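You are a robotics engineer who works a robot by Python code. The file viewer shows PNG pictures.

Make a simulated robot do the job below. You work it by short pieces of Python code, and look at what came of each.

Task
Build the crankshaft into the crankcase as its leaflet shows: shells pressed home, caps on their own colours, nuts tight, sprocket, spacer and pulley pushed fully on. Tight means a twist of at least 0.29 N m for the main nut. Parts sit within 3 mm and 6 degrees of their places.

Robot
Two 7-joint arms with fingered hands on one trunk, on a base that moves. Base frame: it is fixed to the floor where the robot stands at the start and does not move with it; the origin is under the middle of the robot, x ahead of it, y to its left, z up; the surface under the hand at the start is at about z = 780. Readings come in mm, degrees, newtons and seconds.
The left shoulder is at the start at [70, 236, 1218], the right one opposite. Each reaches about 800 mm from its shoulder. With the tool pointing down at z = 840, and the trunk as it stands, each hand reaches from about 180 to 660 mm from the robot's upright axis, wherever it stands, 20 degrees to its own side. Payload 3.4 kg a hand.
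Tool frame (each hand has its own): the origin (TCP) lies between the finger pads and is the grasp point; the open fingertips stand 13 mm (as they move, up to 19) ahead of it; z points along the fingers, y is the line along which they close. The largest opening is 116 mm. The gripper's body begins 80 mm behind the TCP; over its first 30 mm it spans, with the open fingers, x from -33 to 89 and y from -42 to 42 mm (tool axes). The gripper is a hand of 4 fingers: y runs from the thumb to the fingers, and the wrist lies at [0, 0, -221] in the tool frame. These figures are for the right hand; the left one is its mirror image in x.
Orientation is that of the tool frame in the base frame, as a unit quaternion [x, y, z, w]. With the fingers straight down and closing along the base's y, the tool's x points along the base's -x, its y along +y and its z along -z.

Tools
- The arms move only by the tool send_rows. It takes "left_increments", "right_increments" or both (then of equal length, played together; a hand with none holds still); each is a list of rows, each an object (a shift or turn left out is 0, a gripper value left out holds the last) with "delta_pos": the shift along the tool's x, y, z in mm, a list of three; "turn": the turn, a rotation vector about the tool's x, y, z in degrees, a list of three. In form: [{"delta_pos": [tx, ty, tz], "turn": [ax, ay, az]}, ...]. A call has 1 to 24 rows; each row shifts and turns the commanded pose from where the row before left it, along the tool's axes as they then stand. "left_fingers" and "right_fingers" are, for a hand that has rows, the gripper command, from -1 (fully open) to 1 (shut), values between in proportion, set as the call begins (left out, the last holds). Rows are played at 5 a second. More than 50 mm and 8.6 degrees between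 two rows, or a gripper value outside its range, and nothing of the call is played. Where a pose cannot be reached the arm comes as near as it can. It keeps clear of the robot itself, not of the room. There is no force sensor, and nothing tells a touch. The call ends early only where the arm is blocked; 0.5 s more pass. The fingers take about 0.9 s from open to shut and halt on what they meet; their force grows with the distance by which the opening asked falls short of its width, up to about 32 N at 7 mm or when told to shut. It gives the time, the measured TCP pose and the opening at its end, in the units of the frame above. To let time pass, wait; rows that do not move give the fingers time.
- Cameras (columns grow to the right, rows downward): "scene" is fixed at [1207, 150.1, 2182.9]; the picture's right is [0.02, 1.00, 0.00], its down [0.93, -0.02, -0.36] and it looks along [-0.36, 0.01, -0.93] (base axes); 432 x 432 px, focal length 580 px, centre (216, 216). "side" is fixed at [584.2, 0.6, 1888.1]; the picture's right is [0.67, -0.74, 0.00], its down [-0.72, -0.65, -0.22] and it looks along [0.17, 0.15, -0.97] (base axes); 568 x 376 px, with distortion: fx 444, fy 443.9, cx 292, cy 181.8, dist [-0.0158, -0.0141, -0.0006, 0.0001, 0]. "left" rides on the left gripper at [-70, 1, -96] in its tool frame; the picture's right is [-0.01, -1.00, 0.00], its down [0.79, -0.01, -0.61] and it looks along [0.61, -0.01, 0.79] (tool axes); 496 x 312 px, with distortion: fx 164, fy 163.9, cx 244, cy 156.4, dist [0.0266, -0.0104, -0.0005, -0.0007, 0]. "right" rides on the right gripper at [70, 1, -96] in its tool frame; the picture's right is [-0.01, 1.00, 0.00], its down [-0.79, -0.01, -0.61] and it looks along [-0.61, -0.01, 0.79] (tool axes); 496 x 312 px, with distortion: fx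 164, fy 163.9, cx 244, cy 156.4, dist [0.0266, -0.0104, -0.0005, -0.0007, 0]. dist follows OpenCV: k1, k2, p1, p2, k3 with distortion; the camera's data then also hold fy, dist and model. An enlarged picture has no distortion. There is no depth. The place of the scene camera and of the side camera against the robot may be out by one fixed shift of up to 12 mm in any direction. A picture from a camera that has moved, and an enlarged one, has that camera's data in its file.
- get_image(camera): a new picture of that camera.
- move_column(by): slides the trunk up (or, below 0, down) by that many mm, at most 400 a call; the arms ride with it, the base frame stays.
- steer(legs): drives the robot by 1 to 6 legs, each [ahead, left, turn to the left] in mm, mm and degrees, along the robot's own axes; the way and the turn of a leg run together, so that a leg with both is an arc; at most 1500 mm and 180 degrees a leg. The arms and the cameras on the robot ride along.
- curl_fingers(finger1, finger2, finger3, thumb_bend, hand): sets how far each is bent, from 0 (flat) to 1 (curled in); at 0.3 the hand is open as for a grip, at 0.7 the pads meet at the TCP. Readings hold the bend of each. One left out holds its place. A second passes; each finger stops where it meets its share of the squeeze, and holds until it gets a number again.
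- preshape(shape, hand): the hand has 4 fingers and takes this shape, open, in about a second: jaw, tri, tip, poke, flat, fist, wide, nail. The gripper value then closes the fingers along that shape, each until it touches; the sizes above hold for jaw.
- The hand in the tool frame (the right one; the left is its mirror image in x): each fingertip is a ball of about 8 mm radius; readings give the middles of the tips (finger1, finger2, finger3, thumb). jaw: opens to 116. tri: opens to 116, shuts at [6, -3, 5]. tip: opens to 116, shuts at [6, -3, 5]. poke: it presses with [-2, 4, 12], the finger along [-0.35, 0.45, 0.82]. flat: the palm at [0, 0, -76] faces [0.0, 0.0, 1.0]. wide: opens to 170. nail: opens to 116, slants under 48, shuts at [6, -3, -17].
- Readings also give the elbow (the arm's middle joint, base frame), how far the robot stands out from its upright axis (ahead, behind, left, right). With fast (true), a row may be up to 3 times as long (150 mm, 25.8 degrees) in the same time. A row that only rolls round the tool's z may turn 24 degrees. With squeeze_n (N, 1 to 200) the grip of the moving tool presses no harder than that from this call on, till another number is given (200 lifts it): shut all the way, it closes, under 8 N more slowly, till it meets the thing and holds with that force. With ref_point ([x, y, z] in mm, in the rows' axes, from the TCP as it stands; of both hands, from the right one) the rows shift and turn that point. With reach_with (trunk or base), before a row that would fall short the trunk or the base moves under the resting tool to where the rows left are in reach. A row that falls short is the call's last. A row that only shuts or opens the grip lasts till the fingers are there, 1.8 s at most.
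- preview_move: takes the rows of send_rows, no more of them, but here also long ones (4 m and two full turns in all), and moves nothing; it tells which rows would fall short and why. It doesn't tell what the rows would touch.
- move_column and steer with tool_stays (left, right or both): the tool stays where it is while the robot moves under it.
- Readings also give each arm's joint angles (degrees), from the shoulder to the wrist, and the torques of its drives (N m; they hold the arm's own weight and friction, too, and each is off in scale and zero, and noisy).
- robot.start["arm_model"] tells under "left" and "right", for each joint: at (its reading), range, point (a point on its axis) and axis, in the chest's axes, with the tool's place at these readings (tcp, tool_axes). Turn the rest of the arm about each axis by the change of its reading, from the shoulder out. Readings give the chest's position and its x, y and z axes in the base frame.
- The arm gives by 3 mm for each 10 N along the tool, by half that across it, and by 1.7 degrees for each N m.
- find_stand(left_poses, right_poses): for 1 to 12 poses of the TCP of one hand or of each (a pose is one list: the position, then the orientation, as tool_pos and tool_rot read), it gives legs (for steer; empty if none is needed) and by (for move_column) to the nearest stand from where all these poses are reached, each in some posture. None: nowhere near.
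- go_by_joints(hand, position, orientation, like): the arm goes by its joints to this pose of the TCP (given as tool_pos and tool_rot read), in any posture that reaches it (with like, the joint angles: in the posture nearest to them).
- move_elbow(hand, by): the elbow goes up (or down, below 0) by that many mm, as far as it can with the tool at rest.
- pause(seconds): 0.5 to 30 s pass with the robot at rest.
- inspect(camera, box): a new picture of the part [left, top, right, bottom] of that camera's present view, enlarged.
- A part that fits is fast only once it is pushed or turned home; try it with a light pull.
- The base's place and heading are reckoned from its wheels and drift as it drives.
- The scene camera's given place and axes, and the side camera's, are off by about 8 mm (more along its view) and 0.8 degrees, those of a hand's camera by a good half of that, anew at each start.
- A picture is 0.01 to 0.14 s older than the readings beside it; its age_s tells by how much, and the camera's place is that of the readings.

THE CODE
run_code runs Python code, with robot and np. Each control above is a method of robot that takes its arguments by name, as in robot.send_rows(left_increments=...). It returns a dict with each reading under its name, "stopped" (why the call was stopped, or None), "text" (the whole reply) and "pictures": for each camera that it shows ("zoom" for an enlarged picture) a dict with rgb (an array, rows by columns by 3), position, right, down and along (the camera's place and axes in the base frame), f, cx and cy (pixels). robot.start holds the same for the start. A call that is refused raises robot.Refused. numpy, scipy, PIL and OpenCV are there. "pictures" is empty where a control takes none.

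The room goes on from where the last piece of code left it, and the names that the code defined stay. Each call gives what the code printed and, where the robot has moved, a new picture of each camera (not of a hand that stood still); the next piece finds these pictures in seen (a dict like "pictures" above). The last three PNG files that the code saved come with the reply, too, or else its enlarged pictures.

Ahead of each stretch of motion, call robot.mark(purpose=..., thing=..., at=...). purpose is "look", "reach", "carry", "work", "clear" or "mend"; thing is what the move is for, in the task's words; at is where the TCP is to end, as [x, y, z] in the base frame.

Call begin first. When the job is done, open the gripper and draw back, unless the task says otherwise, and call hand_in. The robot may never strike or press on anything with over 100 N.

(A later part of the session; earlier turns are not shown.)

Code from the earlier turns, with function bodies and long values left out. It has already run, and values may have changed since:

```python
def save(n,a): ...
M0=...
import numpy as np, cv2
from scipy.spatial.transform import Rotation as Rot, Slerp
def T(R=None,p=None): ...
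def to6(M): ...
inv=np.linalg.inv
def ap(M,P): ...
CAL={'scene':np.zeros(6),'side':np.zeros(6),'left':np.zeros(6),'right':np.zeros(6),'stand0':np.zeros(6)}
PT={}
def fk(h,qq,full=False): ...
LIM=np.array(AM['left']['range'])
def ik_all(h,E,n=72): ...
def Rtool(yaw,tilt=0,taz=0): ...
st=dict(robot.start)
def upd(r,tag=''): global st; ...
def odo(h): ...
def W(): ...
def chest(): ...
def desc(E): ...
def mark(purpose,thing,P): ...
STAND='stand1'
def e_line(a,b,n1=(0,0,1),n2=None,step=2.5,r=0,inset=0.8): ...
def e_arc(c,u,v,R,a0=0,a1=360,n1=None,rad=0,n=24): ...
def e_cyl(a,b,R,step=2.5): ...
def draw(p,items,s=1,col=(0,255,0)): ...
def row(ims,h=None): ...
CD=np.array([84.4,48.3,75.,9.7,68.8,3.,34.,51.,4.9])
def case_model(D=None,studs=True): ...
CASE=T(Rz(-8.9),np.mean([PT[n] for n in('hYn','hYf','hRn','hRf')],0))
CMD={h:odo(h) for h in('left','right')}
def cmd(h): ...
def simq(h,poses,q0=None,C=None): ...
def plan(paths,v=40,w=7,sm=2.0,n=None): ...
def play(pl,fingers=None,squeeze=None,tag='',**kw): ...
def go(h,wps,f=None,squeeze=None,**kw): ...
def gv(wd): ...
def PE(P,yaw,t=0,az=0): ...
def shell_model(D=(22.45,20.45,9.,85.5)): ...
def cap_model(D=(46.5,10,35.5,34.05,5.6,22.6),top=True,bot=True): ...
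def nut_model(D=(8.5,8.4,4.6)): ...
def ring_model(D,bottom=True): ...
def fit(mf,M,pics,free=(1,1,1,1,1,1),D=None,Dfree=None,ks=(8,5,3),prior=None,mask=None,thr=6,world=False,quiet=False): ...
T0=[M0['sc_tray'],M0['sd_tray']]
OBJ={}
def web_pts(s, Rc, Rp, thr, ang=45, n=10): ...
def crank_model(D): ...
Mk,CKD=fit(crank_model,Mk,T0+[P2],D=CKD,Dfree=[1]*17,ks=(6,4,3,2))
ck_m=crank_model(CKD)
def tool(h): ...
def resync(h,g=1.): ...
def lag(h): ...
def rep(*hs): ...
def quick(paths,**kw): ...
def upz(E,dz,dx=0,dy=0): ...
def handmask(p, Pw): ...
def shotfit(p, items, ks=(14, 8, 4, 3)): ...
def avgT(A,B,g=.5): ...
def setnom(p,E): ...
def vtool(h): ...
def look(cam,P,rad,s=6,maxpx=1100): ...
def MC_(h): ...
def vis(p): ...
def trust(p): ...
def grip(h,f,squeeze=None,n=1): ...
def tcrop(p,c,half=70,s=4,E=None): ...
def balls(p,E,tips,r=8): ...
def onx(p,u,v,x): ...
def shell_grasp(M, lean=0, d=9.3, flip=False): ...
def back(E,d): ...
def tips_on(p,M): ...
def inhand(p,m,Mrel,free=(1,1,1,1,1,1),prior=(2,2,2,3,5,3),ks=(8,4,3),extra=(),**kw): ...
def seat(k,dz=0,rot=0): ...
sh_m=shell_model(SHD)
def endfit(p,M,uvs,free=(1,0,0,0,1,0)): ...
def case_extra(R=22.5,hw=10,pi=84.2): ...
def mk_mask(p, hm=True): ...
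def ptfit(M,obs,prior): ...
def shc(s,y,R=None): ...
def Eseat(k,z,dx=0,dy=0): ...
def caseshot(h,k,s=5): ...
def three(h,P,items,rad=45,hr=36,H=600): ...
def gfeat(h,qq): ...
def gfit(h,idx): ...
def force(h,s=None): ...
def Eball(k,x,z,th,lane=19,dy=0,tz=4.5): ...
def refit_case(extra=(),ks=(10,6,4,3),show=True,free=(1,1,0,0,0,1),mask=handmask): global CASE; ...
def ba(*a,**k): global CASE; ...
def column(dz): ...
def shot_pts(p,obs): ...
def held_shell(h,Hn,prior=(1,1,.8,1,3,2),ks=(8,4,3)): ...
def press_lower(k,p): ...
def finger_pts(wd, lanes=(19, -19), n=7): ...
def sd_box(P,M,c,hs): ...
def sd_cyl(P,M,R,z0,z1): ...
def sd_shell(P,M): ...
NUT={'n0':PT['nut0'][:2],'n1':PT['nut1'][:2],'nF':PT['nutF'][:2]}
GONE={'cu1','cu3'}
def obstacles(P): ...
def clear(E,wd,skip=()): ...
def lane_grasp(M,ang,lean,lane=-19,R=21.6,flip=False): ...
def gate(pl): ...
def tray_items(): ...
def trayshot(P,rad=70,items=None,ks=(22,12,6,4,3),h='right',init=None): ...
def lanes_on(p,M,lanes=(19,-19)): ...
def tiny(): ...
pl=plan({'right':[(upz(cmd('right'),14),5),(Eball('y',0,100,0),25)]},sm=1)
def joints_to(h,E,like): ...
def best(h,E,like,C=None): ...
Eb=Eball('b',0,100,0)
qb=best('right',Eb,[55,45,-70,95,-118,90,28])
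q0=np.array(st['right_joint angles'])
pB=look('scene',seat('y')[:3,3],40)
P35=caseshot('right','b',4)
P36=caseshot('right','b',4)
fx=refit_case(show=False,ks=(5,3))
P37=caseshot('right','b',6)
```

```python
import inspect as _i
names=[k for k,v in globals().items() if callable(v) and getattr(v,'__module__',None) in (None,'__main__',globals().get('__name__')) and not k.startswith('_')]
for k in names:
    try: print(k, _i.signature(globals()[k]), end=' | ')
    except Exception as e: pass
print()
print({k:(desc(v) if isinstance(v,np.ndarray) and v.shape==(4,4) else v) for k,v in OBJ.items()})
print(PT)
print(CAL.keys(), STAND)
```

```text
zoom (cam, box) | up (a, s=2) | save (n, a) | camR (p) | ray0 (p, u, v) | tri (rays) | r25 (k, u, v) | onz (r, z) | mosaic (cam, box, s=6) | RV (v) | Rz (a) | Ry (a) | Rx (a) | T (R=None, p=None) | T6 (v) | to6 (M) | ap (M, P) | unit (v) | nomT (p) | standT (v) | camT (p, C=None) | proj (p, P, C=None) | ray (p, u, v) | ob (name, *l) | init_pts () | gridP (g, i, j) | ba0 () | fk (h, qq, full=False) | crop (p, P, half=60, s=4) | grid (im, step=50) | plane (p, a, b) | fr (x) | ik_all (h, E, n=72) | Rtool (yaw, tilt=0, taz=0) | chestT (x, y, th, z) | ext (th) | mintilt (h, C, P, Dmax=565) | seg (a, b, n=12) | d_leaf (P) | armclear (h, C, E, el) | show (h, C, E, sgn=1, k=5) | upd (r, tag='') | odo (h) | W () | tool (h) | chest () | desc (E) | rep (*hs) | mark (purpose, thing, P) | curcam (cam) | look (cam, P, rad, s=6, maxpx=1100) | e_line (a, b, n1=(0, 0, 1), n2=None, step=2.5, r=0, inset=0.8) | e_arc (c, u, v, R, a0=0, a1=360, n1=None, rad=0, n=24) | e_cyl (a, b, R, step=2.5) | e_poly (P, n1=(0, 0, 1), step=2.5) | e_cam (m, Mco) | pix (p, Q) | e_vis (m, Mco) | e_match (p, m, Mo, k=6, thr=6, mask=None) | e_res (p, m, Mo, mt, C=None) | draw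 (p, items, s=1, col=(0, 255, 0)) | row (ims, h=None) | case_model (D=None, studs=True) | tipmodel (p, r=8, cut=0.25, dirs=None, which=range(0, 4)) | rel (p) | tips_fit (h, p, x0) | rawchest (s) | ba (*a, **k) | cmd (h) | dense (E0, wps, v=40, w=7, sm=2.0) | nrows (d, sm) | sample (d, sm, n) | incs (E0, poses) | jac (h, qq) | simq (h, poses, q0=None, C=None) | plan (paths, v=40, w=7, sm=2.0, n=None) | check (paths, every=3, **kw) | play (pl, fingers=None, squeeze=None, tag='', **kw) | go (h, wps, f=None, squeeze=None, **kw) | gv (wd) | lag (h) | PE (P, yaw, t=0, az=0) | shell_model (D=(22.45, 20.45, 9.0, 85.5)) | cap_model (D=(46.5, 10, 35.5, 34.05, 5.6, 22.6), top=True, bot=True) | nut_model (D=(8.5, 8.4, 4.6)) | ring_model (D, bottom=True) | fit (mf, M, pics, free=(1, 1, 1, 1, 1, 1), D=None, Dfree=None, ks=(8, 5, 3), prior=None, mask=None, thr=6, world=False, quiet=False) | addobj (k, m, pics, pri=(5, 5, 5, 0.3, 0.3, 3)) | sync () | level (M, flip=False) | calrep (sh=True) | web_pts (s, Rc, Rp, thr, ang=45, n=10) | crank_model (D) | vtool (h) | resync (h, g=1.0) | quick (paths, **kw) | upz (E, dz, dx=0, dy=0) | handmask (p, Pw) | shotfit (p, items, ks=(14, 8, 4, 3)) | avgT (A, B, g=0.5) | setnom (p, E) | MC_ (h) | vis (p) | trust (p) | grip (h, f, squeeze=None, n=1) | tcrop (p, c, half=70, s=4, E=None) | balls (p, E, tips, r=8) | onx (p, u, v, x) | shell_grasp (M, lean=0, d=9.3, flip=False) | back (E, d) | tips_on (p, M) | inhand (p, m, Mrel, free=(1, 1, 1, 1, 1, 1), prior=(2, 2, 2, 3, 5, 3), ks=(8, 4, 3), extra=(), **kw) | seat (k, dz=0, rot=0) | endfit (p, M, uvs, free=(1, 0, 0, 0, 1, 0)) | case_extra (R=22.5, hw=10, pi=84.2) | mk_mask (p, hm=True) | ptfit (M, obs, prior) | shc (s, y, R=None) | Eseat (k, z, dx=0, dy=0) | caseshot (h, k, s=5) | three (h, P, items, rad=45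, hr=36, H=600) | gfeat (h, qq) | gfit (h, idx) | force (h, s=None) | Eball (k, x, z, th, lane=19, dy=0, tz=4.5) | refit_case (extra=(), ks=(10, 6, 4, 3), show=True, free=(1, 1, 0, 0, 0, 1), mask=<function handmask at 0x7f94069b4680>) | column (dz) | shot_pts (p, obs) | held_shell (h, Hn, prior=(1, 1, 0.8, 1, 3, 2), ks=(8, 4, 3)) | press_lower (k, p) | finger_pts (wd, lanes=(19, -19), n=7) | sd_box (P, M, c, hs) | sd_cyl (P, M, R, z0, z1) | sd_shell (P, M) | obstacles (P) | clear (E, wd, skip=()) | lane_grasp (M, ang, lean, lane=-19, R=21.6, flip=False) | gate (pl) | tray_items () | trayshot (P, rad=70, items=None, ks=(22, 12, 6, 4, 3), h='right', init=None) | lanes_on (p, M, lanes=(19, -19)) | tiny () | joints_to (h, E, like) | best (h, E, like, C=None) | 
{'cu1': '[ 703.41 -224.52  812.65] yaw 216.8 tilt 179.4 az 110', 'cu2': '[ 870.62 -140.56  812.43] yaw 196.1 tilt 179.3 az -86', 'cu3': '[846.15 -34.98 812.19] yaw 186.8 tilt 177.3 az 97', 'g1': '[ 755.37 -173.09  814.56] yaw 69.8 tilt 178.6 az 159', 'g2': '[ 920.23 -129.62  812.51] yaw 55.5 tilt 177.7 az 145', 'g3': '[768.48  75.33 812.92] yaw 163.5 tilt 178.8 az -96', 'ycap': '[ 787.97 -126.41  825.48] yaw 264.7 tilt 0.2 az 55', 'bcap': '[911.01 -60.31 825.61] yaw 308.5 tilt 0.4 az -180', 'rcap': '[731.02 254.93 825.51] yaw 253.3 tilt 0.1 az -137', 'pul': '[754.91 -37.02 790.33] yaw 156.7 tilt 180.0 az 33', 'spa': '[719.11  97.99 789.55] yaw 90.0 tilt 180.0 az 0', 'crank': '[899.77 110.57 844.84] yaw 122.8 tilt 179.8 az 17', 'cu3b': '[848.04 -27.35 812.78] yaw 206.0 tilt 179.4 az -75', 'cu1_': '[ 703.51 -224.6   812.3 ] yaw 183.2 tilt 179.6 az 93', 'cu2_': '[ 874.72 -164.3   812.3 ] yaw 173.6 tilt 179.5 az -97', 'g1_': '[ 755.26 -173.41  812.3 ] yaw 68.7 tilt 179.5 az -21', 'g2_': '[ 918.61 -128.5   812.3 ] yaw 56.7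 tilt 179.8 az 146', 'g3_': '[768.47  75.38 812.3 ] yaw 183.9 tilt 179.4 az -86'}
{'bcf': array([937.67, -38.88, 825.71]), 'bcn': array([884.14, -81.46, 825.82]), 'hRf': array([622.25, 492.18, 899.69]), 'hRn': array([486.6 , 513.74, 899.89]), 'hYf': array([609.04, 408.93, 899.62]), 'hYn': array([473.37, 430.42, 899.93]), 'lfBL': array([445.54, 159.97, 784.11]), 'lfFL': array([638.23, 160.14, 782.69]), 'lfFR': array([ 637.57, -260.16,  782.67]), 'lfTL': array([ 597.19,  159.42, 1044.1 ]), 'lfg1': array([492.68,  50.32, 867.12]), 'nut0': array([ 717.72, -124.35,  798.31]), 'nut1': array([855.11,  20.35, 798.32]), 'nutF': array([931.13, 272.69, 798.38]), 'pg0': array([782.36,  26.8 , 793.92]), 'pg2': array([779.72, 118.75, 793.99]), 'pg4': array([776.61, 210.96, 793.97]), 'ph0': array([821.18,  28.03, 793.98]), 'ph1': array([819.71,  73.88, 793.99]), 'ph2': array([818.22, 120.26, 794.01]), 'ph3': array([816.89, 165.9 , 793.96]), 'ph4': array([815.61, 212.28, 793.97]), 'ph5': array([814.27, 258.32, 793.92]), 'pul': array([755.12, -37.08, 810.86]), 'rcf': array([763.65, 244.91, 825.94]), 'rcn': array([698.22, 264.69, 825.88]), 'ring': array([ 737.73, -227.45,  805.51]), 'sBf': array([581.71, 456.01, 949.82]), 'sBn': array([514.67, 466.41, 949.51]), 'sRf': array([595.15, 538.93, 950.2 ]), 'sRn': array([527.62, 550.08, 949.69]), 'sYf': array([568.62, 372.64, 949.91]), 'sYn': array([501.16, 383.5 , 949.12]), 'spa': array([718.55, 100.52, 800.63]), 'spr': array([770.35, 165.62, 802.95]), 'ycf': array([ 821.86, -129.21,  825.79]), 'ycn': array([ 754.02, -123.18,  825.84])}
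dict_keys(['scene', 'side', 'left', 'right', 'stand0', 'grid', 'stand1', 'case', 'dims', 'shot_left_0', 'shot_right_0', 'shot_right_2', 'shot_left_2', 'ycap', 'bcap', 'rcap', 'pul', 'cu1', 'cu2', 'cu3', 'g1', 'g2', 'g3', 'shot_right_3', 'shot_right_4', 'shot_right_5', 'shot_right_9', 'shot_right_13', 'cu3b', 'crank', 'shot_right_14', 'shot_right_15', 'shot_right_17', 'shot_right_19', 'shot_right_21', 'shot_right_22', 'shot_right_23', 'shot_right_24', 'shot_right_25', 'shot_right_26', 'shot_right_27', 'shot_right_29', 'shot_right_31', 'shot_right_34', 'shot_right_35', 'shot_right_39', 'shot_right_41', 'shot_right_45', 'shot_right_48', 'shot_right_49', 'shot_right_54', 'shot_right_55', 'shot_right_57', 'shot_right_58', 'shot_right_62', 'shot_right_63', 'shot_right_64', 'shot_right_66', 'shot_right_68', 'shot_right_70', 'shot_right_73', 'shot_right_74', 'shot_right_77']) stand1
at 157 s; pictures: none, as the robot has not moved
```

```python
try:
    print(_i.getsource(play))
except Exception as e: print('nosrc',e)
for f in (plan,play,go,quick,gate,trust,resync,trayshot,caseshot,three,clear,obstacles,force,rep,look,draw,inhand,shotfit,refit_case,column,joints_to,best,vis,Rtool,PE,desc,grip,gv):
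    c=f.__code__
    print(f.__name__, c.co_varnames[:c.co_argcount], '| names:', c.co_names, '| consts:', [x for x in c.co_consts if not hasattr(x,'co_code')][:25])
print(OBJ['crank'].round(3))
print(CASE.round(3))
p=look('side',[880,108,830],190,s=4); p2=look('scene',[880,108,830],190,s=6)
print(type(p), p.keys() if isinstance(p,dict) else '')
save('a.png',row([draw(p,[(ck_m,OBJ['crank'])]),draw(p2,[(ck_m,OBJ['crank'])])],h=800))
```

```text
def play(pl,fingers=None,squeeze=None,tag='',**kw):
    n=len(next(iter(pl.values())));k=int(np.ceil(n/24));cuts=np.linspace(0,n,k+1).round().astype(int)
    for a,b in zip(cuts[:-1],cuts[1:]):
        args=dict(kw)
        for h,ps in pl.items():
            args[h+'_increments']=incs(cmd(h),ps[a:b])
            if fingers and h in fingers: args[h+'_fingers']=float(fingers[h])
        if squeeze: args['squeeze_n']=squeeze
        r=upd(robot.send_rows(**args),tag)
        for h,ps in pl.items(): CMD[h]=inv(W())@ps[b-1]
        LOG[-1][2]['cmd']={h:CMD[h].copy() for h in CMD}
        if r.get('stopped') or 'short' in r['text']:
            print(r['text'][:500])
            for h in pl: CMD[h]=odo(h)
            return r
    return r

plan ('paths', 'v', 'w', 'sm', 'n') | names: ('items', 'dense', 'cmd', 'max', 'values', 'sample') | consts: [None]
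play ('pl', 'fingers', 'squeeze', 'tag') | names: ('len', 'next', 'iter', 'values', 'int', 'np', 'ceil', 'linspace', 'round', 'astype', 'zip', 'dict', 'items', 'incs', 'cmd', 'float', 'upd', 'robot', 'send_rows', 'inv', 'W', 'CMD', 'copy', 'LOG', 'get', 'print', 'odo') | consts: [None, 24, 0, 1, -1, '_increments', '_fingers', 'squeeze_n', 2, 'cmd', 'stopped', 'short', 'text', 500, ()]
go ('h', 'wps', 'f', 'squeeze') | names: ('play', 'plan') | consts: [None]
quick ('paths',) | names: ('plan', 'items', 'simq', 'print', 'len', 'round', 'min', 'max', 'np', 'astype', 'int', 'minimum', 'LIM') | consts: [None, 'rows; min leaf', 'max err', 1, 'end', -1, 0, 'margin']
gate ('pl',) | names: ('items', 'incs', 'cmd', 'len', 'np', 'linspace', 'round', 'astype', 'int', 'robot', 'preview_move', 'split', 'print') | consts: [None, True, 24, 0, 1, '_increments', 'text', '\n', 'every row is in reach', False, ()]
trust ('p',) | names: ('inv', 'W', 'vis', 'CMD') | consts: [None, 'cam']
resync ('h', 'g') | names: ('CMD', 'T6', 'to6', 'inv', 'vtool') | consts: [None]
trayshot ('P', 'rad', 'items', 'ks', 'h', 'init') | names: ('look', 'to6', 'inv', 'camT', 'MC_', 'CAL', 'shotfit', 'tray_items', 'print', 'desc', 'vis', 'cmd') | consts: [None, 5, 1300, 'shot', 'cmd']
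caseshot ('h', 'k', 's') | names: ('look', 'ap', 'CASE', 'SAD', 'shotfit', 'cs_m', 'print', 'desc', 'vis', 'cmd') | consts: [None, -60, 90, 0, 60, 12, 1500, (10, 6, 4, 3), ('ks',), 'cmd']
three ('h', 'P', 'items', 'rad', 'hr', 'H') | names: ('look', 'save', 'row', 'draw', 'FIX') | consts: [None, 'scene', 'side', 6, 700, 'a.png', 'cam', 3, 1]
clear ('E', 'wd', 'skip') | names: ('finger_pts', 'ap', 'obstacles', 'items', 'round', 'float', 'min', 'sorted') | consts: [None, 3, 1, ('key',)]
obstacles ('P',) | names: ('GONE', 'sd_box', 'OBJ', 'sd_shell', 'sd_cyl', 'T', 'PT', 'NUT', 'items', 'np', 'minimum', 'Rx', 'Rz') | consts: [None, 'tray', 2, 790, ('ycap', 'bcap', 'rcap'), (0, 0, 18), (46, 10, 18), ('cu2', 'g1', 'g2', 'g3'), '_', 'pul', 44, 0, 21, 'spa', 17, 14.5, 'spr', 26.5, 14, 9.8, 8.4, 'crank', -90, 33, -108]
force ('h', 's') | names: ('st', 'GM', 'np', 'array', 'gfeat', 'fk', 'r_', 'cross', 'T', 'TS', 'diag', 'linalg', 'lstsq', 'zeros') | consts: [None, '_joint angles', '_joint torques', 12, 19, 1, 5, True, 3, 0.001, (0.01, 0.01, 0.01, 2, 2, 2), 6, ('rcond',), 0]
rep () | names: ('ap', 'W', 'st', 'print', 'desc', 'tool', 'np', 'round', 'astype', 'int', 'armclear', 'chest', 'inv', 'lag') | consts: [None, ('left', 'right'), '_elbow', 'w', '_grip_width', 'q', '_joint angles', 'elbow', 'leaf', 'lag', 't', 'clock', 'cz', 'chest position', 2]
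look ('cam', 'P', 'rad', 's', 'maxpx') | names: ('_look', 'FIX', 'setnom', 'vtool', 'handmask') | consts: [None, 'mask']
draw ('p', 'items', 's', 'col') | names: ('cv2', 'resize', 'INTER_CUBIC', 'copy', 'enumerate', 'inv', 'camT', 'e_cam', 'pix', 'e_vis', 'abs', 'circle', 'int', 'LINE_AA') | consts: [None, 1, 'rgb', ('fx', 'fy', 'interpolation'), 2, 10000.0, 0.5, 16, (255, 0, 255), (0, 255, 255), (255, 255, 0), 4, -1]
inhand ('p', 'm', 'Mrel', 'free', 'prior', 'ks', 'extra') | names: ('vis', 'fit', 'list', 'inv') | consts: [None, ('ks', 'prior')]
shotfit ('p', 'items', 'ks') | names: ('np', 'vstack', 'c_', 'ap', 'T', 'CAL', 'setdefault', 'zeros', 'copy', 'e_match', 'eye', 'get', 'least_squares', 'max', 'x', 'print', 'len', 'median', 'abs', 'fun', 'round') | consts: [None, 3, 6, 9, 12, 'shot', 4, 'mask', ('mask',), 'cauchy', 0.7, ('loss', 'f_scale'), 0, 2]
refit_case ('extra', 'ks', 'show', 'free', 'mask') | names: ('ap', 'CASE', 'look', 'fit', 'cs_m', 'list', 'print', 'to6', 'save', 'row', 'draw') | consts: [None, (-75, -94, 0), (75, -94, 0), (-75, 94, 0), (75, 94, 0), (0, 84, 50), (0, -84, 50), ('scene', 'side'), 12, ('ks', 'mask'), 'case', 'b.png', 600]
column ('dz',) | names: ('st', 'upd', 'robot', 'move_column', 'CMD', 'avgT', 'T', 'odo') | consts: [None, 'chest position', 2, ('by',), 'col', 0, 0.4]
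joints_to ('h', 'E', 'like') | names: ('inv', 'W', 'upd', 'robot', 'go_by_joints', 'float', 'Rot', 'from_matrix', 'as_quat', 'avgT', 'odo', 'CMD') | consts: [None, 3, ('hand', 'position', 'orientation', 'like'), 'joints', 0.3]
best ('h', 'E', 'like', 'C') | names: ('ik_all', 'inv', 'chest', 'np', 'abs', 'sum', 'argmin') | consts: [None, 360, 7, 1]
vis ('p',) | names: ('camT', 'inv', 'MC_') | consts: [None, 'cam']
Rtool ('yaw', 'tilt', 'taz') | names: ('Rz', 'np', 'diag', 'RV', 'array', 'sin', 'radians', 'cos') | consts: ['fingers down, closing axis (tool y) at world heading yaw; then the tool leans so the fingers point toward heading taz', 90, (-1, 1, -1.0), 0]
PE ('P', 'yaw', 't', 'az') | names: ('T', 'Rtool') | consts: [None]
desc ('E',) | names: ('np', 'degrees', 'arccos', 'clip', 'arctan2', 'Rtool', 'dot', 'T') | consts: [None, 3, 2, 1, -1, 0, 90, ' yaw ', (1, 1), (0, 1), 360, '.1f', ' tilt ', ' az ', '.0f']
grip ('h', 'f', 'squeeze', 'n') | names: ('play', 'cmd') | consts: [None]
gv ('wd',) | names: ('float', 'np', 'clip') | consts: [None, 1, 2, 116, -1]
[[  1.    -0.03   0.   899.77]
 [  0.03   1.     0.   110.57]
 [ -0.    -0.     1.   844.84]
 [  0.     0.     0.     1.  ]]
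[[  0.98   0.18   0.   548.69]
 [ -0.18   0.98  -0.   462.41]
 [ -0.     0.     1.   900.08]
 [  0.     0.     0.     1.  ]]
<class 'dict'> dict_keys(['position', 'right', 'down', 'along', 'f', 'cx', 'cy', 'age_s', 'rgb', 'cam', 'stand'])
at 157 s; pictures: a.png
```

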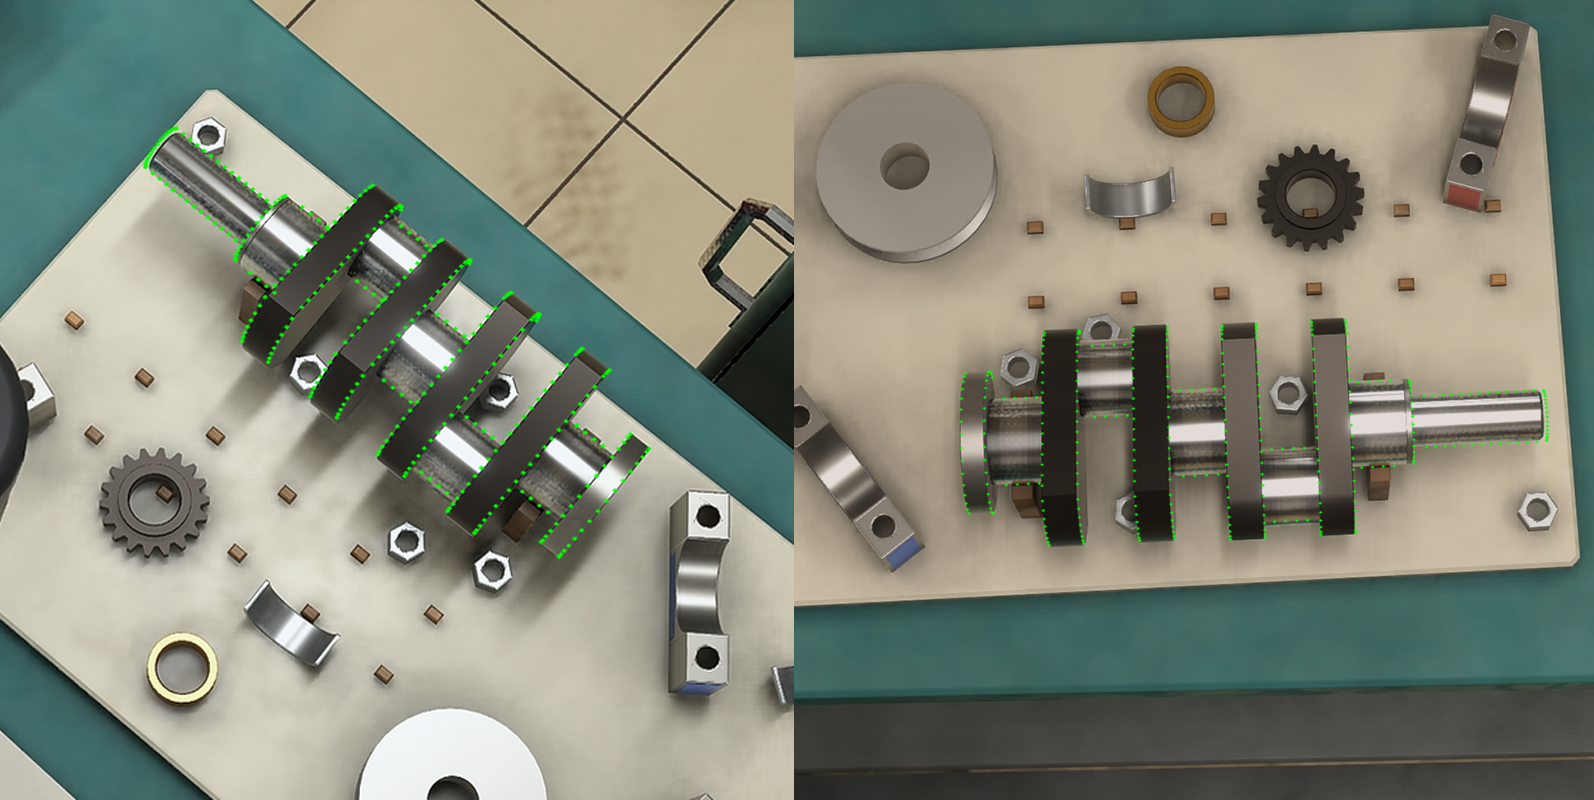

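```python
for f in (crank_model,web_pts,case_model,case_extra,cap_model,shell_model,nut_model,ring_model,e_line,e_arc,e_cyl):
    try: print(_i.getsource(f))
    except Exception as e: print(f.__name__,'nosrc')
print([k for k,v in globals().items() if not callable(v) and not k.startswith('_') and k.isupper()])
print(NUT, GONE)
print(LIM)
p=look('scene',[[520,-260,900],[520,160,900],[640,-50,790],[600,-50,1046]],20,s=6,maxpx=1500)
save('a.png',p['rgb'])
print(st['text'][:1500])
```

```text
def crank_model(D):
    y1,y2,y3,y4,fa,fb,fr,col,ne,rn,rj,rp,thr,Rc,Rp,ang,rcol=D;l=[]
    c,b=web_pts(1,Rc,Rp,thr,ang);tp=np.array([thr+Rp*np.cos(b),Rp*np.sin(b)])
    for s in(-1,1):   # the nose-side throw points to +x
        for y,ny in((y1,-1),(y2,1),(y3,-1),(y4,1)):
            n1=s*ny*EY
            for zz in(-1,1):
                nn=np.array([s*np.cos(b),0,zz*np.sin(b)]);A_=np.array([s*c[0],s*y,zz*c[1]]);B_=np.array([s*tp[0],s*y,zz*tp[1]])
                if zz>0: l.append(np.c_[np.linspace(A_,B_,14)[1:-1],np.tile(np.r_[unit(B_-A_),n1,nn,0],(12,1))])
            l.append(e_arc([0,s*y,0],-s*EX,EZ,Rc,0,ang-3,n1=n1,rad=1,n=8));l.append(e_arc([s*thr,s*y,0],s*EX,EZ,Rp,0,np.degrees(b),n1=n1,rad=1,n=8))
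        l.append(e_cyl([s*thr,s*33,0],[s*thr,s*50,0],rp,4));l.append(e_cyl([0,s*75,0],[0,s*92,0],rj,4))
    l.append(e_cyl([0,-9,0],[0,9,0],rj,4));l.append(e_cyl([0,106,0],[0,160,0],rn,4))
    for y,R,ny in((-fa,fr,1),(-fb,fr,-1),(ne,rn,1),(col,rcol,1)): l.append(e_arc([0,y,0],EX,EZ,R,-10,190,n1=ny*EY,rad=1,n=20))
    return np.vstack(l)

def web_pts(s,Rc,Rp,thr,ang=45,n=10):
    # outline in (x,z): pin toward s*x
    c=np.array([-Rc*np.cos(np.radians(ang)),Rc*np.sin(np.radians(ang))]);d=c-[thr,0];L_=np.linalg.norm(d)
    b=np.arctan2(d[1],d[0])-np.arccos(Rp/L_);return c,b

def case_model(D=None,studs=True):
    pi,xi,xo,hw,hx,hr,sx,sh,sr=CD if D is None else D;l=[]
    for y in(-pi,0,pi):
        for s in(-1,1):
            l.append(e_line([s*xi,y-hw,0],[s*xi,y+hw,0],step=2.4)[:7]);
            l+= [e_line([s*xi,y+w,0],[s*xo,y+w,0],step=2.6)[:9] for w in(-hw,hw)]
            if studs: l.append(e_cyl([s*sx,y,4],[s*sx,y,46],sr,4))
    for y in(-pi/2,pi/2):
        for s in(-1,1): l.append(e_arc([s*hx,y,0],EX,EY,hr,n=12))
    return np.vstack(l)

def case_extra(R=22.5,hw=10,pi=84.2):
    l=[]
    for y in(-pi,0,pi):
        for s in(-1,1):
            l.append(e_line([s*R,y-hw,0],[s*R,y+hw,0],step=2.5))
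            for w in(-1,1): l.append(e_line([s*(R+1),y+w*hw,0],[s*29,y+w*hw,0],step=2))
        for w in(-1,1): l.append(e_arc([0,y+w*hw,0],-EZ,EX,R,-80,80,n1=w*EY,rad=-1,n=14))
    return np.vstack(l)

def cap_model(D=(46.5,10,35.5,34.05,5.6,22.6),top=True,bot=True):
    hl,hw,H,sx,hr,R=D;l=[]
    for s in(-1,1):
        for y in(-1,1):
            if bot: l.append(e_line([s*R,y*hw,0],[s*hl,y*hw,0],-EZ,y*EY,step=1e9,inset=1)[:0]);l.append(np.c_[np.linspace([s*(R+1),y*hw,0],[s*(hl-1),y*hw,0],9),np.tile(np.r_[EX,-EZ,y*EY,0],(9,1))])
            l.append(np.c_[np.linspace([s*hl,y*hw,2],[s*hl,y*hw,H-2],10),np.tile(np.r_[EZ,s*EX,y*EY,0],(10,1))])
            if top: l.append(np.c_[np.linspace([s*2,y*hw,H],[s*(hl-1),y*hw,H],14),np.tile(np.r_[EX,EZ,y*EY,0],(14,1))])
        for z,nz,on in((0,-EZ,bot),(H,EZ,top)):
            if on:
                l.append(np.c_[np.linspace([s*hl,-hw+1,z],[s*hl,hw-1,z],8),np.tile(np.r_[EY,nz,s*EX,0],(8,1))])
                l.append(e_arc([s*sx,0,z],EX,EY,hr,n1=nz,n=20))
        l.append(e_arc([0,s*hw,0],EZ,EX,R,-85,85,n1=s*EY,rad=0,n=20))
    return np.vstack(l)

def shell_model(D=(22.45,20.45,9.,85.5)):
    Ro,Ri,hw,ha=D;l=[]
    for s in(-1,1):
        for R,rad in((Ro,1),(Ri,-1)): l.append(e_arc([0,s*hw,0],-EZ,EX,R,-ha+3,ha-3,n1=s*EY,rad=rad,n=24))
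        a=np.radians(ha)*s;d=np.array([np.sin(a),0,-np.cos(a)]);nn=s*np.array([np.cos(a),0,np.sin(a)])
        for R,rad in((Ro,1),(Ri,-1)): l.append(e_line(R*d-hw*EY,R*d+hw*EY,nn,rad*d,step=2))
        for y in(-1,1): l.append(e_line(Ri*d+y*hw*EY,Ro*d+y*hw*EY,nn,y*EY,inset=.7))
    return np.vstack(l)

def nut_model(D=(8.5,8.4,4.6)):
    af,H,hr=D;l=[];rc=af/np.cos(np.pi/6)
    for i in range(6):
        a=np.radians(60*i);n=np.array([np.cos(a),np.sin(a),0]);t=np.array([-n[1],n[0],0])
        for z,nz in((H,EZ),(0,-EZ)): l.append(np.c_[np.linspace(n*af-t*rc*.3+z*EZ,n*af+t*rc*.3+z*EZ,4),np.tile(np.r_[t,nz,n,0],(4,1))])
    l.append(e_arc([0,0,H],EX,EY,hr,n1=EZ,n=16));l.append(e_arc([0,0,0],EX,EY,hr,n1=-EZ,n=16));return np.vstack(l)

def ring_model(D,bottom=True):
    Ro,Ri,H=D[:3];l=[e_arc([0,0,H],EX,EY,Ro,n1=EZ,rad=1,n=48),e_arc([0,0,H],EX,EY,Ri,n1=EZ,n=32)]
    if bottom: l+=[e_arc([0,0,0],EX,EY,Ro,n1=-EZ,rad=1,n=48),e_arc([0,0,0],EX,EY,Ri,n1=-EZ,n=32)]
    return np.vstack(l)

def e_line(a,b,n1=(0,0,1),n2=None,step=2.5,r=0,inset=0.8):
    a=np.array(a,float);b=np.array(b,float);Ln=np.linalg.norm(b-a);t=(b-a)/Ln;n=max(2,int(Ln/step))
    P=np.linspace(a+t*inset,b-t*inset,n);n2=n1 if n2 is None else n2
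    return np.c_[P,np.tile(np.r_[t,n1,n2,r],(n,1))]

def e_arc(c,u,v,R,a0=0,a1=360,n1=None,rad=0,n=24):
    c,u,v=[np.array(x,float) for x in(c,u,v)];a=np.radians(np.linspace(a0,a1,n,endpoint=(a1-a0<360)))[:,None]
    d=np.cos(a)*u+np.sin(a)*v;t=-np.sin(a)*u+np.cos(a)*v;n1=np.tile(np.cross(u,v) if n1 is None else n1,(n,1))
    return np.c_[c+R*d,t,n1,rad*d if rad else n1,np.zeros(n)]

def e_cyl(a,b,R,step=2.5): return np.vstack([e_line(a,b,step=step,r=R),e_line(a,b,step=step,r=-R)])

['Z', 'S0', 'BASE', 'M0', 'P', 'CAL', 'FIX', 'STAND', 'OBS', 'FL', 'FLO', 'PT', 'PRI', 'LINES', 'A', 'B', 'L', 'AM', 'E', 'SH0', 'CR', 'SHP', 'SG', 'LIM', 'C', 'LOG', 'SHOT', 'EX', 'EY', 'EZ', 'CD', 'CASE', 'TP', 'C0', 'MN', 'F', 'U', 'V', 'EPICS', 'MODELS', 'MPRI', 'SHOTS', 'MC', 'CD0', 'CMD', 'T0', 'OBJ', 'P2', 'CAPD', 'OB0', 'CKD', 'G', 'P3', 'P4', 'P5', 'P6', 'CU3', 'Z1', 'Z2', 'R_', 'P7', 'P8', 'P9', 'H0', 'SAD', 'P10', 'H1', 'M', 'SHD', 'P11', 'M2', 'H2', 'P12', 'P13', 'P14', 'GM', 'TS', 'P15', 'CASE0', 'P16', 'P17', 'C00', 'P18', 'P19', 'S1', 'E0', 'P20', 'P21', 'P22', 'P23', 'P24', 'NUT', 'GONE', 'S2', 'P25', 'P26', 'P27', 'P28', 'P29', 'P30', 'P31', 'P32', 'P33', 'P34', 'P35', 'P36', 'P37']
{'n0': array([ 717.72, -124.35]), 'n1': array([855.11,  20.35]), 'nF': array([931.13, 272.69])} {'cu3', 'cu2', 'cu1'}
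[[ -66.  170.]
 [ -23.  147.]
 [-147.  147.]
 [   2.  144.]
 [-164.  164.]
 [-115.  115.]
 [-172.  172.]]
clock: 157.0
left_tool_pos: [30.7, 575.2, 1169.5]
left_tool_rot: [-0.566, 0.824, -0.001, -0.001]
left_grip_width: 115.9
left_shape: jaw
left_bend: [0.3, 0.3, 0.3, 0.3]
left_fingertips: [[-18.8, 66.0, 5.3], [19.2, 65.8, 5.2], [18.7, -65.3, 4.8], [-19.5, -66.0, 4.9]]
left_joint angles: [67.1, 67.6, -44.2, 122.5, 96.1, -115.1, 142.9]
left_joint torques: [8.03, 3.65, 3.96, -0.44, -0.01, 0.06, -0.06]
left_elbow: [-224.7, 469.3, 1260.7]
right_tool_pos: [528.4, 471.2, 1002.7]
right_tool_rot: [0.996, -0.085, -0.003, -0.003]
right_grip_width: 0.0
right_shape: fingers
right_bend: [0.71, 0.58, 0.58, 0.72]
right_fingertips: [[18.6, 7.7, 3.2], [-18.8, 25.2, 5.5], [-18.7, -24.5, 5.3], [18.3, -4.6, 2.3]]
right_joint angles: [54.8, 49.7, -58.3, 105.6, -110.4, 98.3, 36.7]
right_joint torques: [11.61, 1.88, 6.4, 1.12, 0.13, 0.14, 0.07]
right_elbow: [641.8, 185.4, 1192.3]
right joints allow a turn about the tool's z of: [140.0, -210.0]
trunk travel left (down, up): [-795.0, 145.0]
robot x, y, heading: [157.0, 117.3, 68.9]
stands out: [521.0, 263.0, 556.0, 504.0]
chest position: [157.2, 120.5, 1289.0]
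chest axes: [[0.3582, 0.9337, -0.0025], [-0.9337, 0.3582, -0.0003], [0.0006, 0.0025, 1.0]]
at 157 s; pictures: a.png
```

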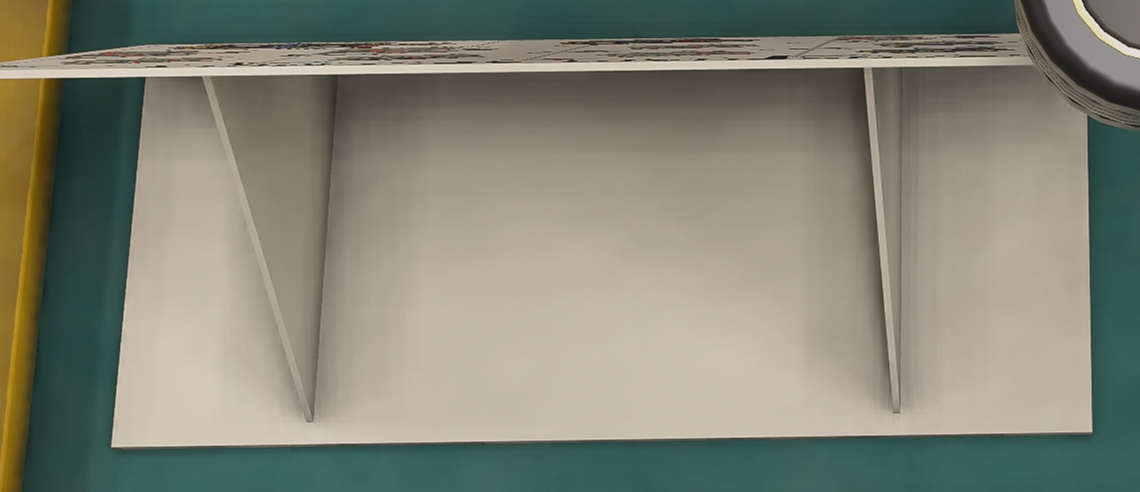

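```python
print(type(M0), M0.keys() if isinstance(M0,dict) else len(M0))
print(type(T0), T0.keys() if isinstance(T0,dict) else len(T0))
import os
print(os.listdir('.'))
for k in ('S0','Z','SH0','L','A','B','Z1','Z2','FL'):
    v=globals()[k]; print(k,type(v), (list(v.keys())[:12] if isinstance(v,dict) else getattr(v,'shape',None)))
fx=refit_case()
print(CKD, CD)
```

```text
<class 'dict'> dict_keys(['sc_tray', 'sc_case', 'sd_tray', 'sd_case', 'sc_all', 'sd_all', 'L_all', 'R_all'])
<class 'list'> 2
['now.json', '.link', '.new', 'a.png', '.mark', 'c.png', '.shown', 'printed.txt', 'pics', 'b.png']
S0 <class 'dict'> ['scene', 'right', 'left', 'side']
Z <class 'dict'> ['sc_trayL', 'sc_trayR', 'sc_case', 'sd_trayA', 'sd_trayB', 'sd_case']
SH0 <class 'dict'> ['cu1', 'cu2', 'cu3', 'g1', 'g2', 'g3']
L <class 'dict'> ['position', 'right', 'down', 'along', 'f', 'cx', 'cy', 'age_s', 'rgb', 'cam', 'stand', 'shot']
A <class 'dict'> ['position', 'right', 'down', 'along', 'f', 'cx', 'cy', 'age_s', 'rgb', 'cam']
B <class 'dict'> ['position', 'right', 'down', 'along', 'f', 'cx', 'cy', 'age_s', 'rgb', 'cam']
Z1 <class 'dict'> ['position', 'right', 'down', 'along', 'f', 'cx', 'cy', 'age_s', 'rgb', 'cam']
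Z2 <class 'dict'> ['position', 'right', 'down', 'along', 'f', 'cx', 'cy', 'age_s', 'rgb', 'cam']
FL <class 'list'> None
  fit [-0.  0.  0.] sd [0.03 0.03 0.02] n [354, 234] med [0.24, 0.16]
case [548.69 462.41 900.08   0.     0.   -10.22]
[ 13.03  29.11  55.13  71.18  97.5  108.2   33.01 100.16 163.51  12.    20.01  16.72  26.89  49.52  24.12  46.78  19.59] [84.23 49.14 75.    9.03 68.68  2.8  34.11 51.    4.73]
at 157 s; pictures: b.png
```

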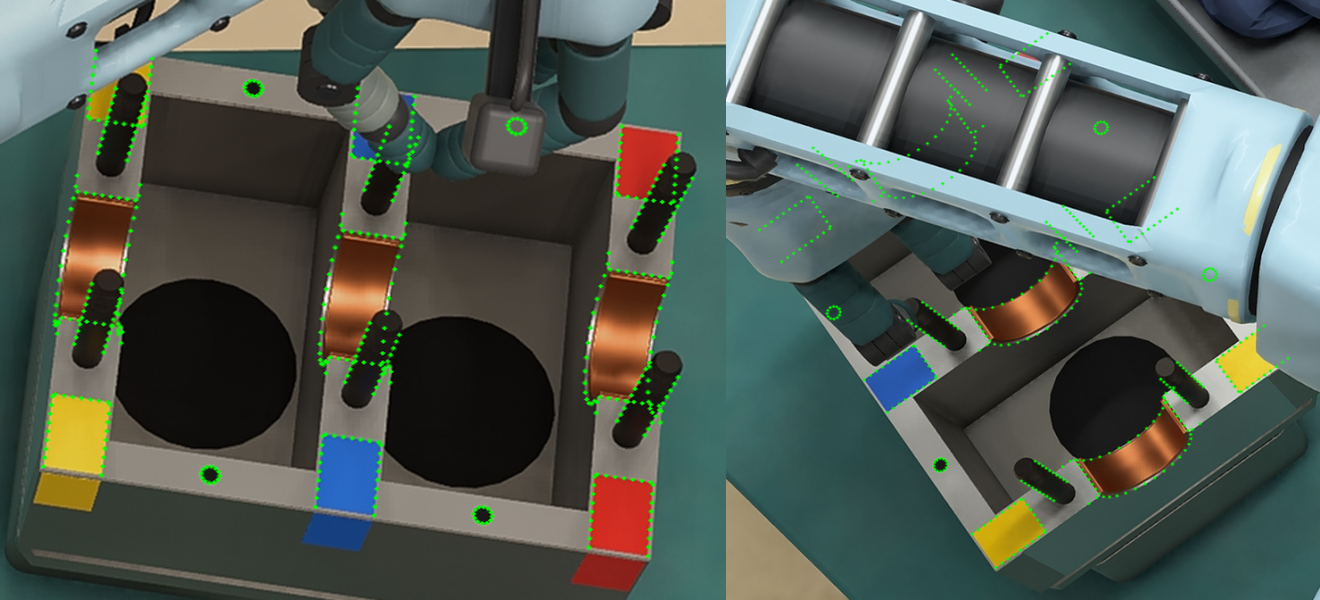

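```python
for k,v in M0.items(): print(k,v['rgb'].shape)
print(os.listdir('pics')[:10], len(os.listdir('pics')))
im=M0['R_all']['rgb']; save('a.png',cv2.resize(im,None,fx=1600/im.shape[1],fy=1600/im.shape[1],interpolation=cv2.INTER_AREA))
im=M0['sd_all']['rgb']; save('b.png',cv2.resize(im,None,fx=1600/im.shape[1],fy=1600/im.shape[1],interpolation=cv2.INTER_AREA))
```

```text
sc_tray (840, 1500, 3)
sc_case (600, 636, 3)
sd_tray (1428, 1530, 3)
sd_case (732, 750, 3)
sc_all (1296, 1296, 3)
sd_all (1128, 1704, 3)
L_all (700, 1666, 3)
R_all (920, 1664, 3)
['1115_zoom.png', '669_zoom.json', '011_zoom.png', '1131_zoom.json', '321_left.json', '106_zoom.png', '1073_zoom.json', '1147_zoom.png', '001_scene.png', '408_zoom.png'] 2414
at 157 s; pictures: a.png, b.png
```

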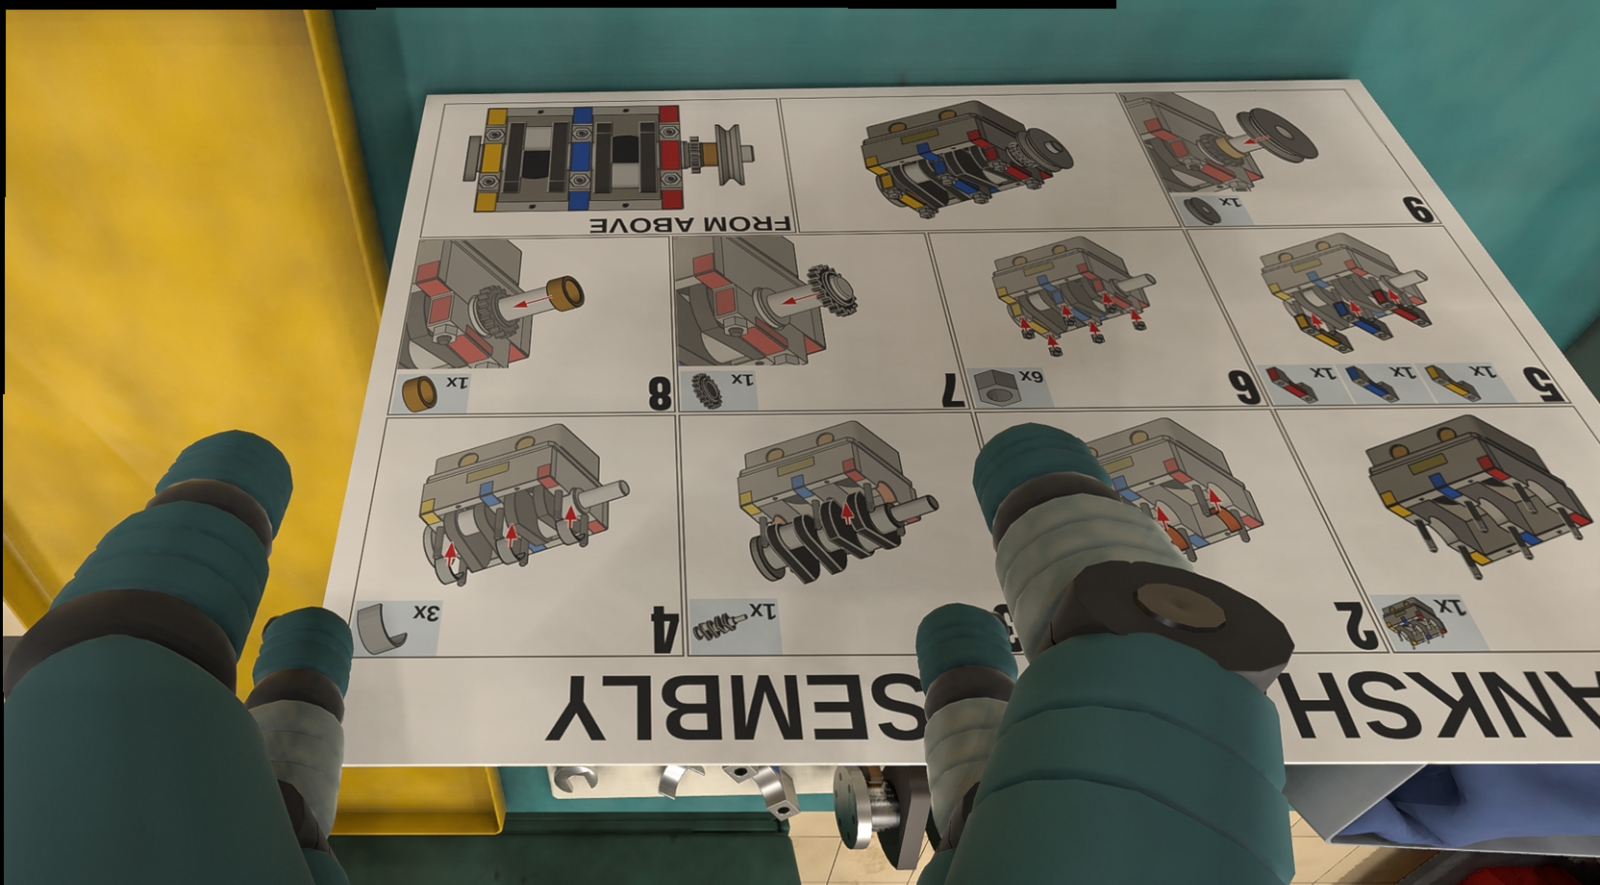

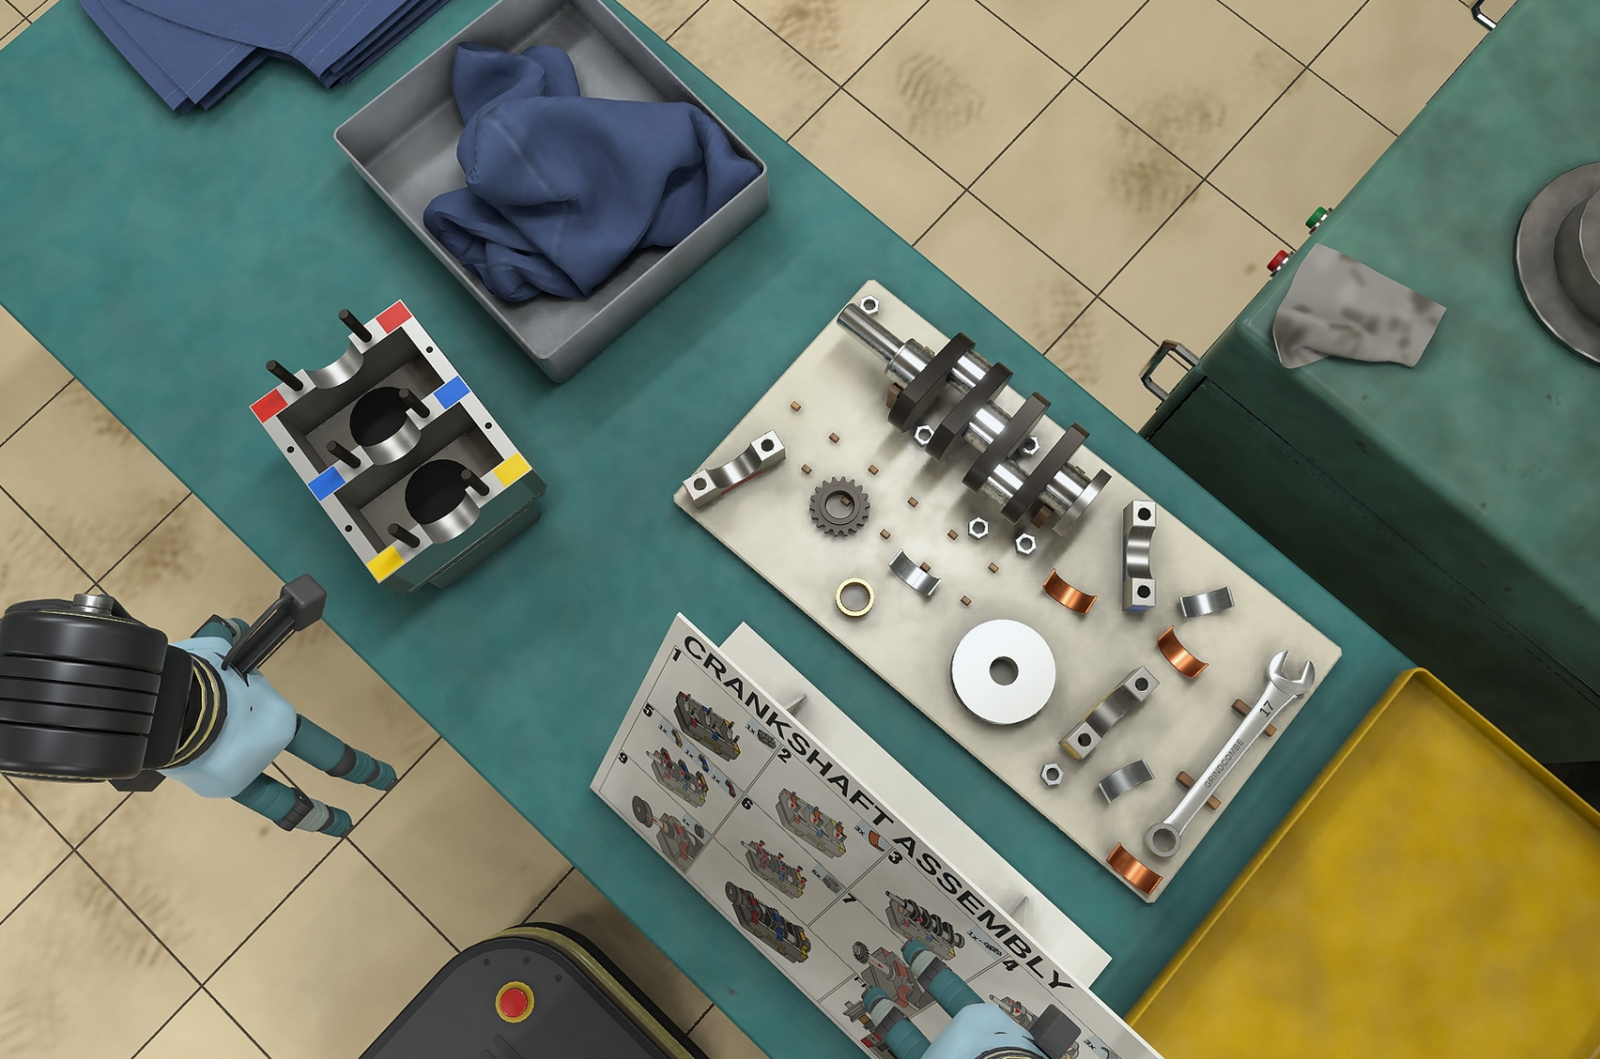

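```python
trust(P37)
fx=[look(c,ap(OBJ['crank'],[[0,-110,0],[0,165,0],[50,0,0],[-50,0,0]]),25) for c in('scene','side')]
CK=fit(ck_m,OBJ['crank'],fx,(1,1,1,0,1,1),ks=(6,4,3),prior=[3,3,1,1,2,2]);print(to6(CK))
def crank_grasp(M,z=10): return M@T(Rtool(180),[0,0,z])
G=crank_grasp(CK);print(desc(G),desc(cmd('right')))
E0=cmd('right')
pl=quick({'right':[(PE([600,400,1015],245),35),(PE([830,190,985],195),45),(upz(G,75),35),(upz(G,48),20)]},w=7.5)
print(gate(pl))
s=simq('right',pl['right']+[G]);print([ (np.round(x[0]).astype(int).tolist(),round(x[3])) for x in s[::3]+s[-1:]])
```

```text
fit [-0.33 -0.37  0.19 -0.16  0.04] sd [0.05 0.02 0.15 0.59 0.03] n [303, 318] med [0.34, 0.26]
[899.45 110.19 845.03  -0.04  -0.     1.76]
[899.45 110.19 855.03] yaw 181.8 tilt 0.0 az -86 [ 532.46  467.45 1003.06] yaw 259.8 tilt 0.4 az 129
right 17 rows; min leaf 150 max err 0.0 end [ 33  94 -74  63 -65  56  28] [ 663.    4. 1285.] margin [ 99  42  73  30  54  17 126]
True
[([55, 50, -58, 105, -110, 98, 37], 150), ([48, 69, -52, 113, -104, 94, 44], 186), ([39, 92, -52, 112, -93, 78, 46], 183), ([36, 104, -60, 99, -81, 66, 42], 204), ([35, 102, -69, 79, -72, 60, 35], 255), ([33, 94, -74, 63, -65, 56, 28], 233), ([31, 86, -77, 54, -62, 52, 25], 202)]
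at 157 s; pictures: scene, side, 1181_zoom.png, 1182_zoom.png, 1183_zoom.png
```

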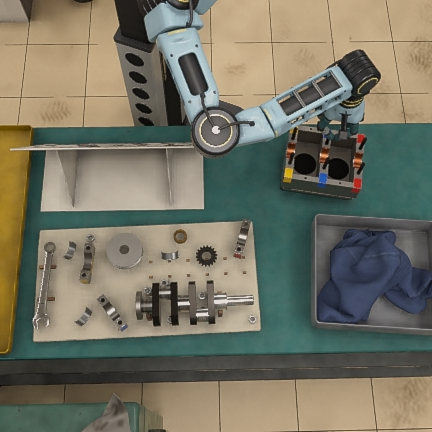

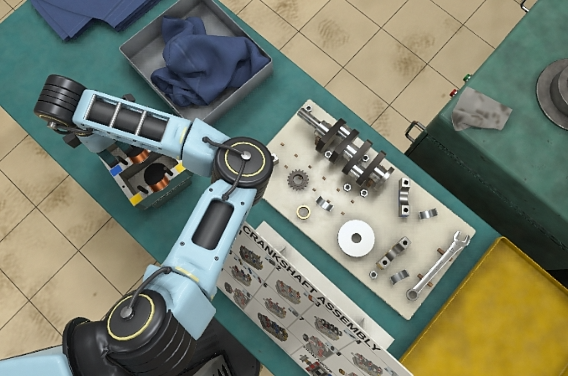

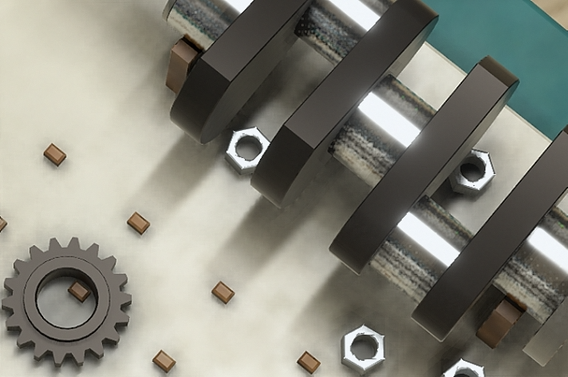

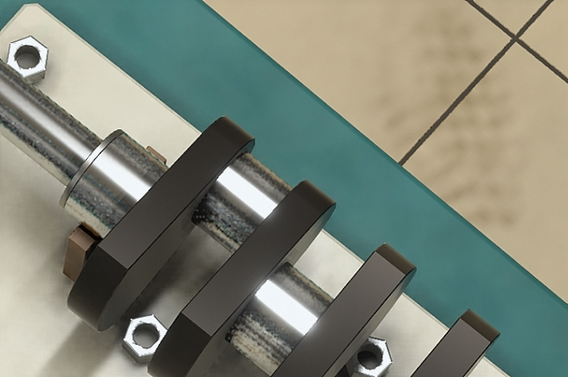

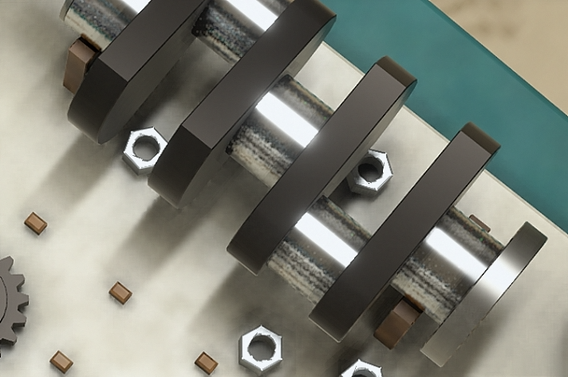

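```python
mark('reach','crankshaft',G[:3,3])
pl=plan({'right':[(PE([600,400,1015],245),35),(PE([830,190,985],195),45),(upz(G,75),35),(upz(G,26),20)]},w=7.5)
assert gate(pl)
play(pl,{'right':-1},squeeze=200,tag='to crank');rep('right')
P38=trayshot(ap(CK,[[0,-60,0],[0,120,0],[50,0,0],[-50,0,0]]),30,items=[(ck_m,CK)],ks=(16,10,6,4,3))
save('a.png',draw(P38,[(ck_m,CK)]))
print(to6(inv(G)@vis(P38)))
```

```text
right [897.97 107.53 882.65] yaw 181.7 tilt 0.4 az -80 w 115.4 q [ 33  92 -77  61 -64  53  28] elbow [ 666.    8. 1277.] leaf 222 lag [ 2.62  1.57 -1.62  0.06  0.37  0.07] t 161.8 cz 1290.8
shot [-0.74  0.62  0.2   0.21 -0.02  0.07] 146 0.68
[898.73 107.82 882.63] yaw 181.6 tilt 0.6 az -86 cmd [899.45 110.19 881.03] yaw 181.8 tilt 0.0 az -86
[  2.37   0.8  -27.6    0.02   0.57   0.14]
at 162 s; pictures: scene, right, side, a.png
```

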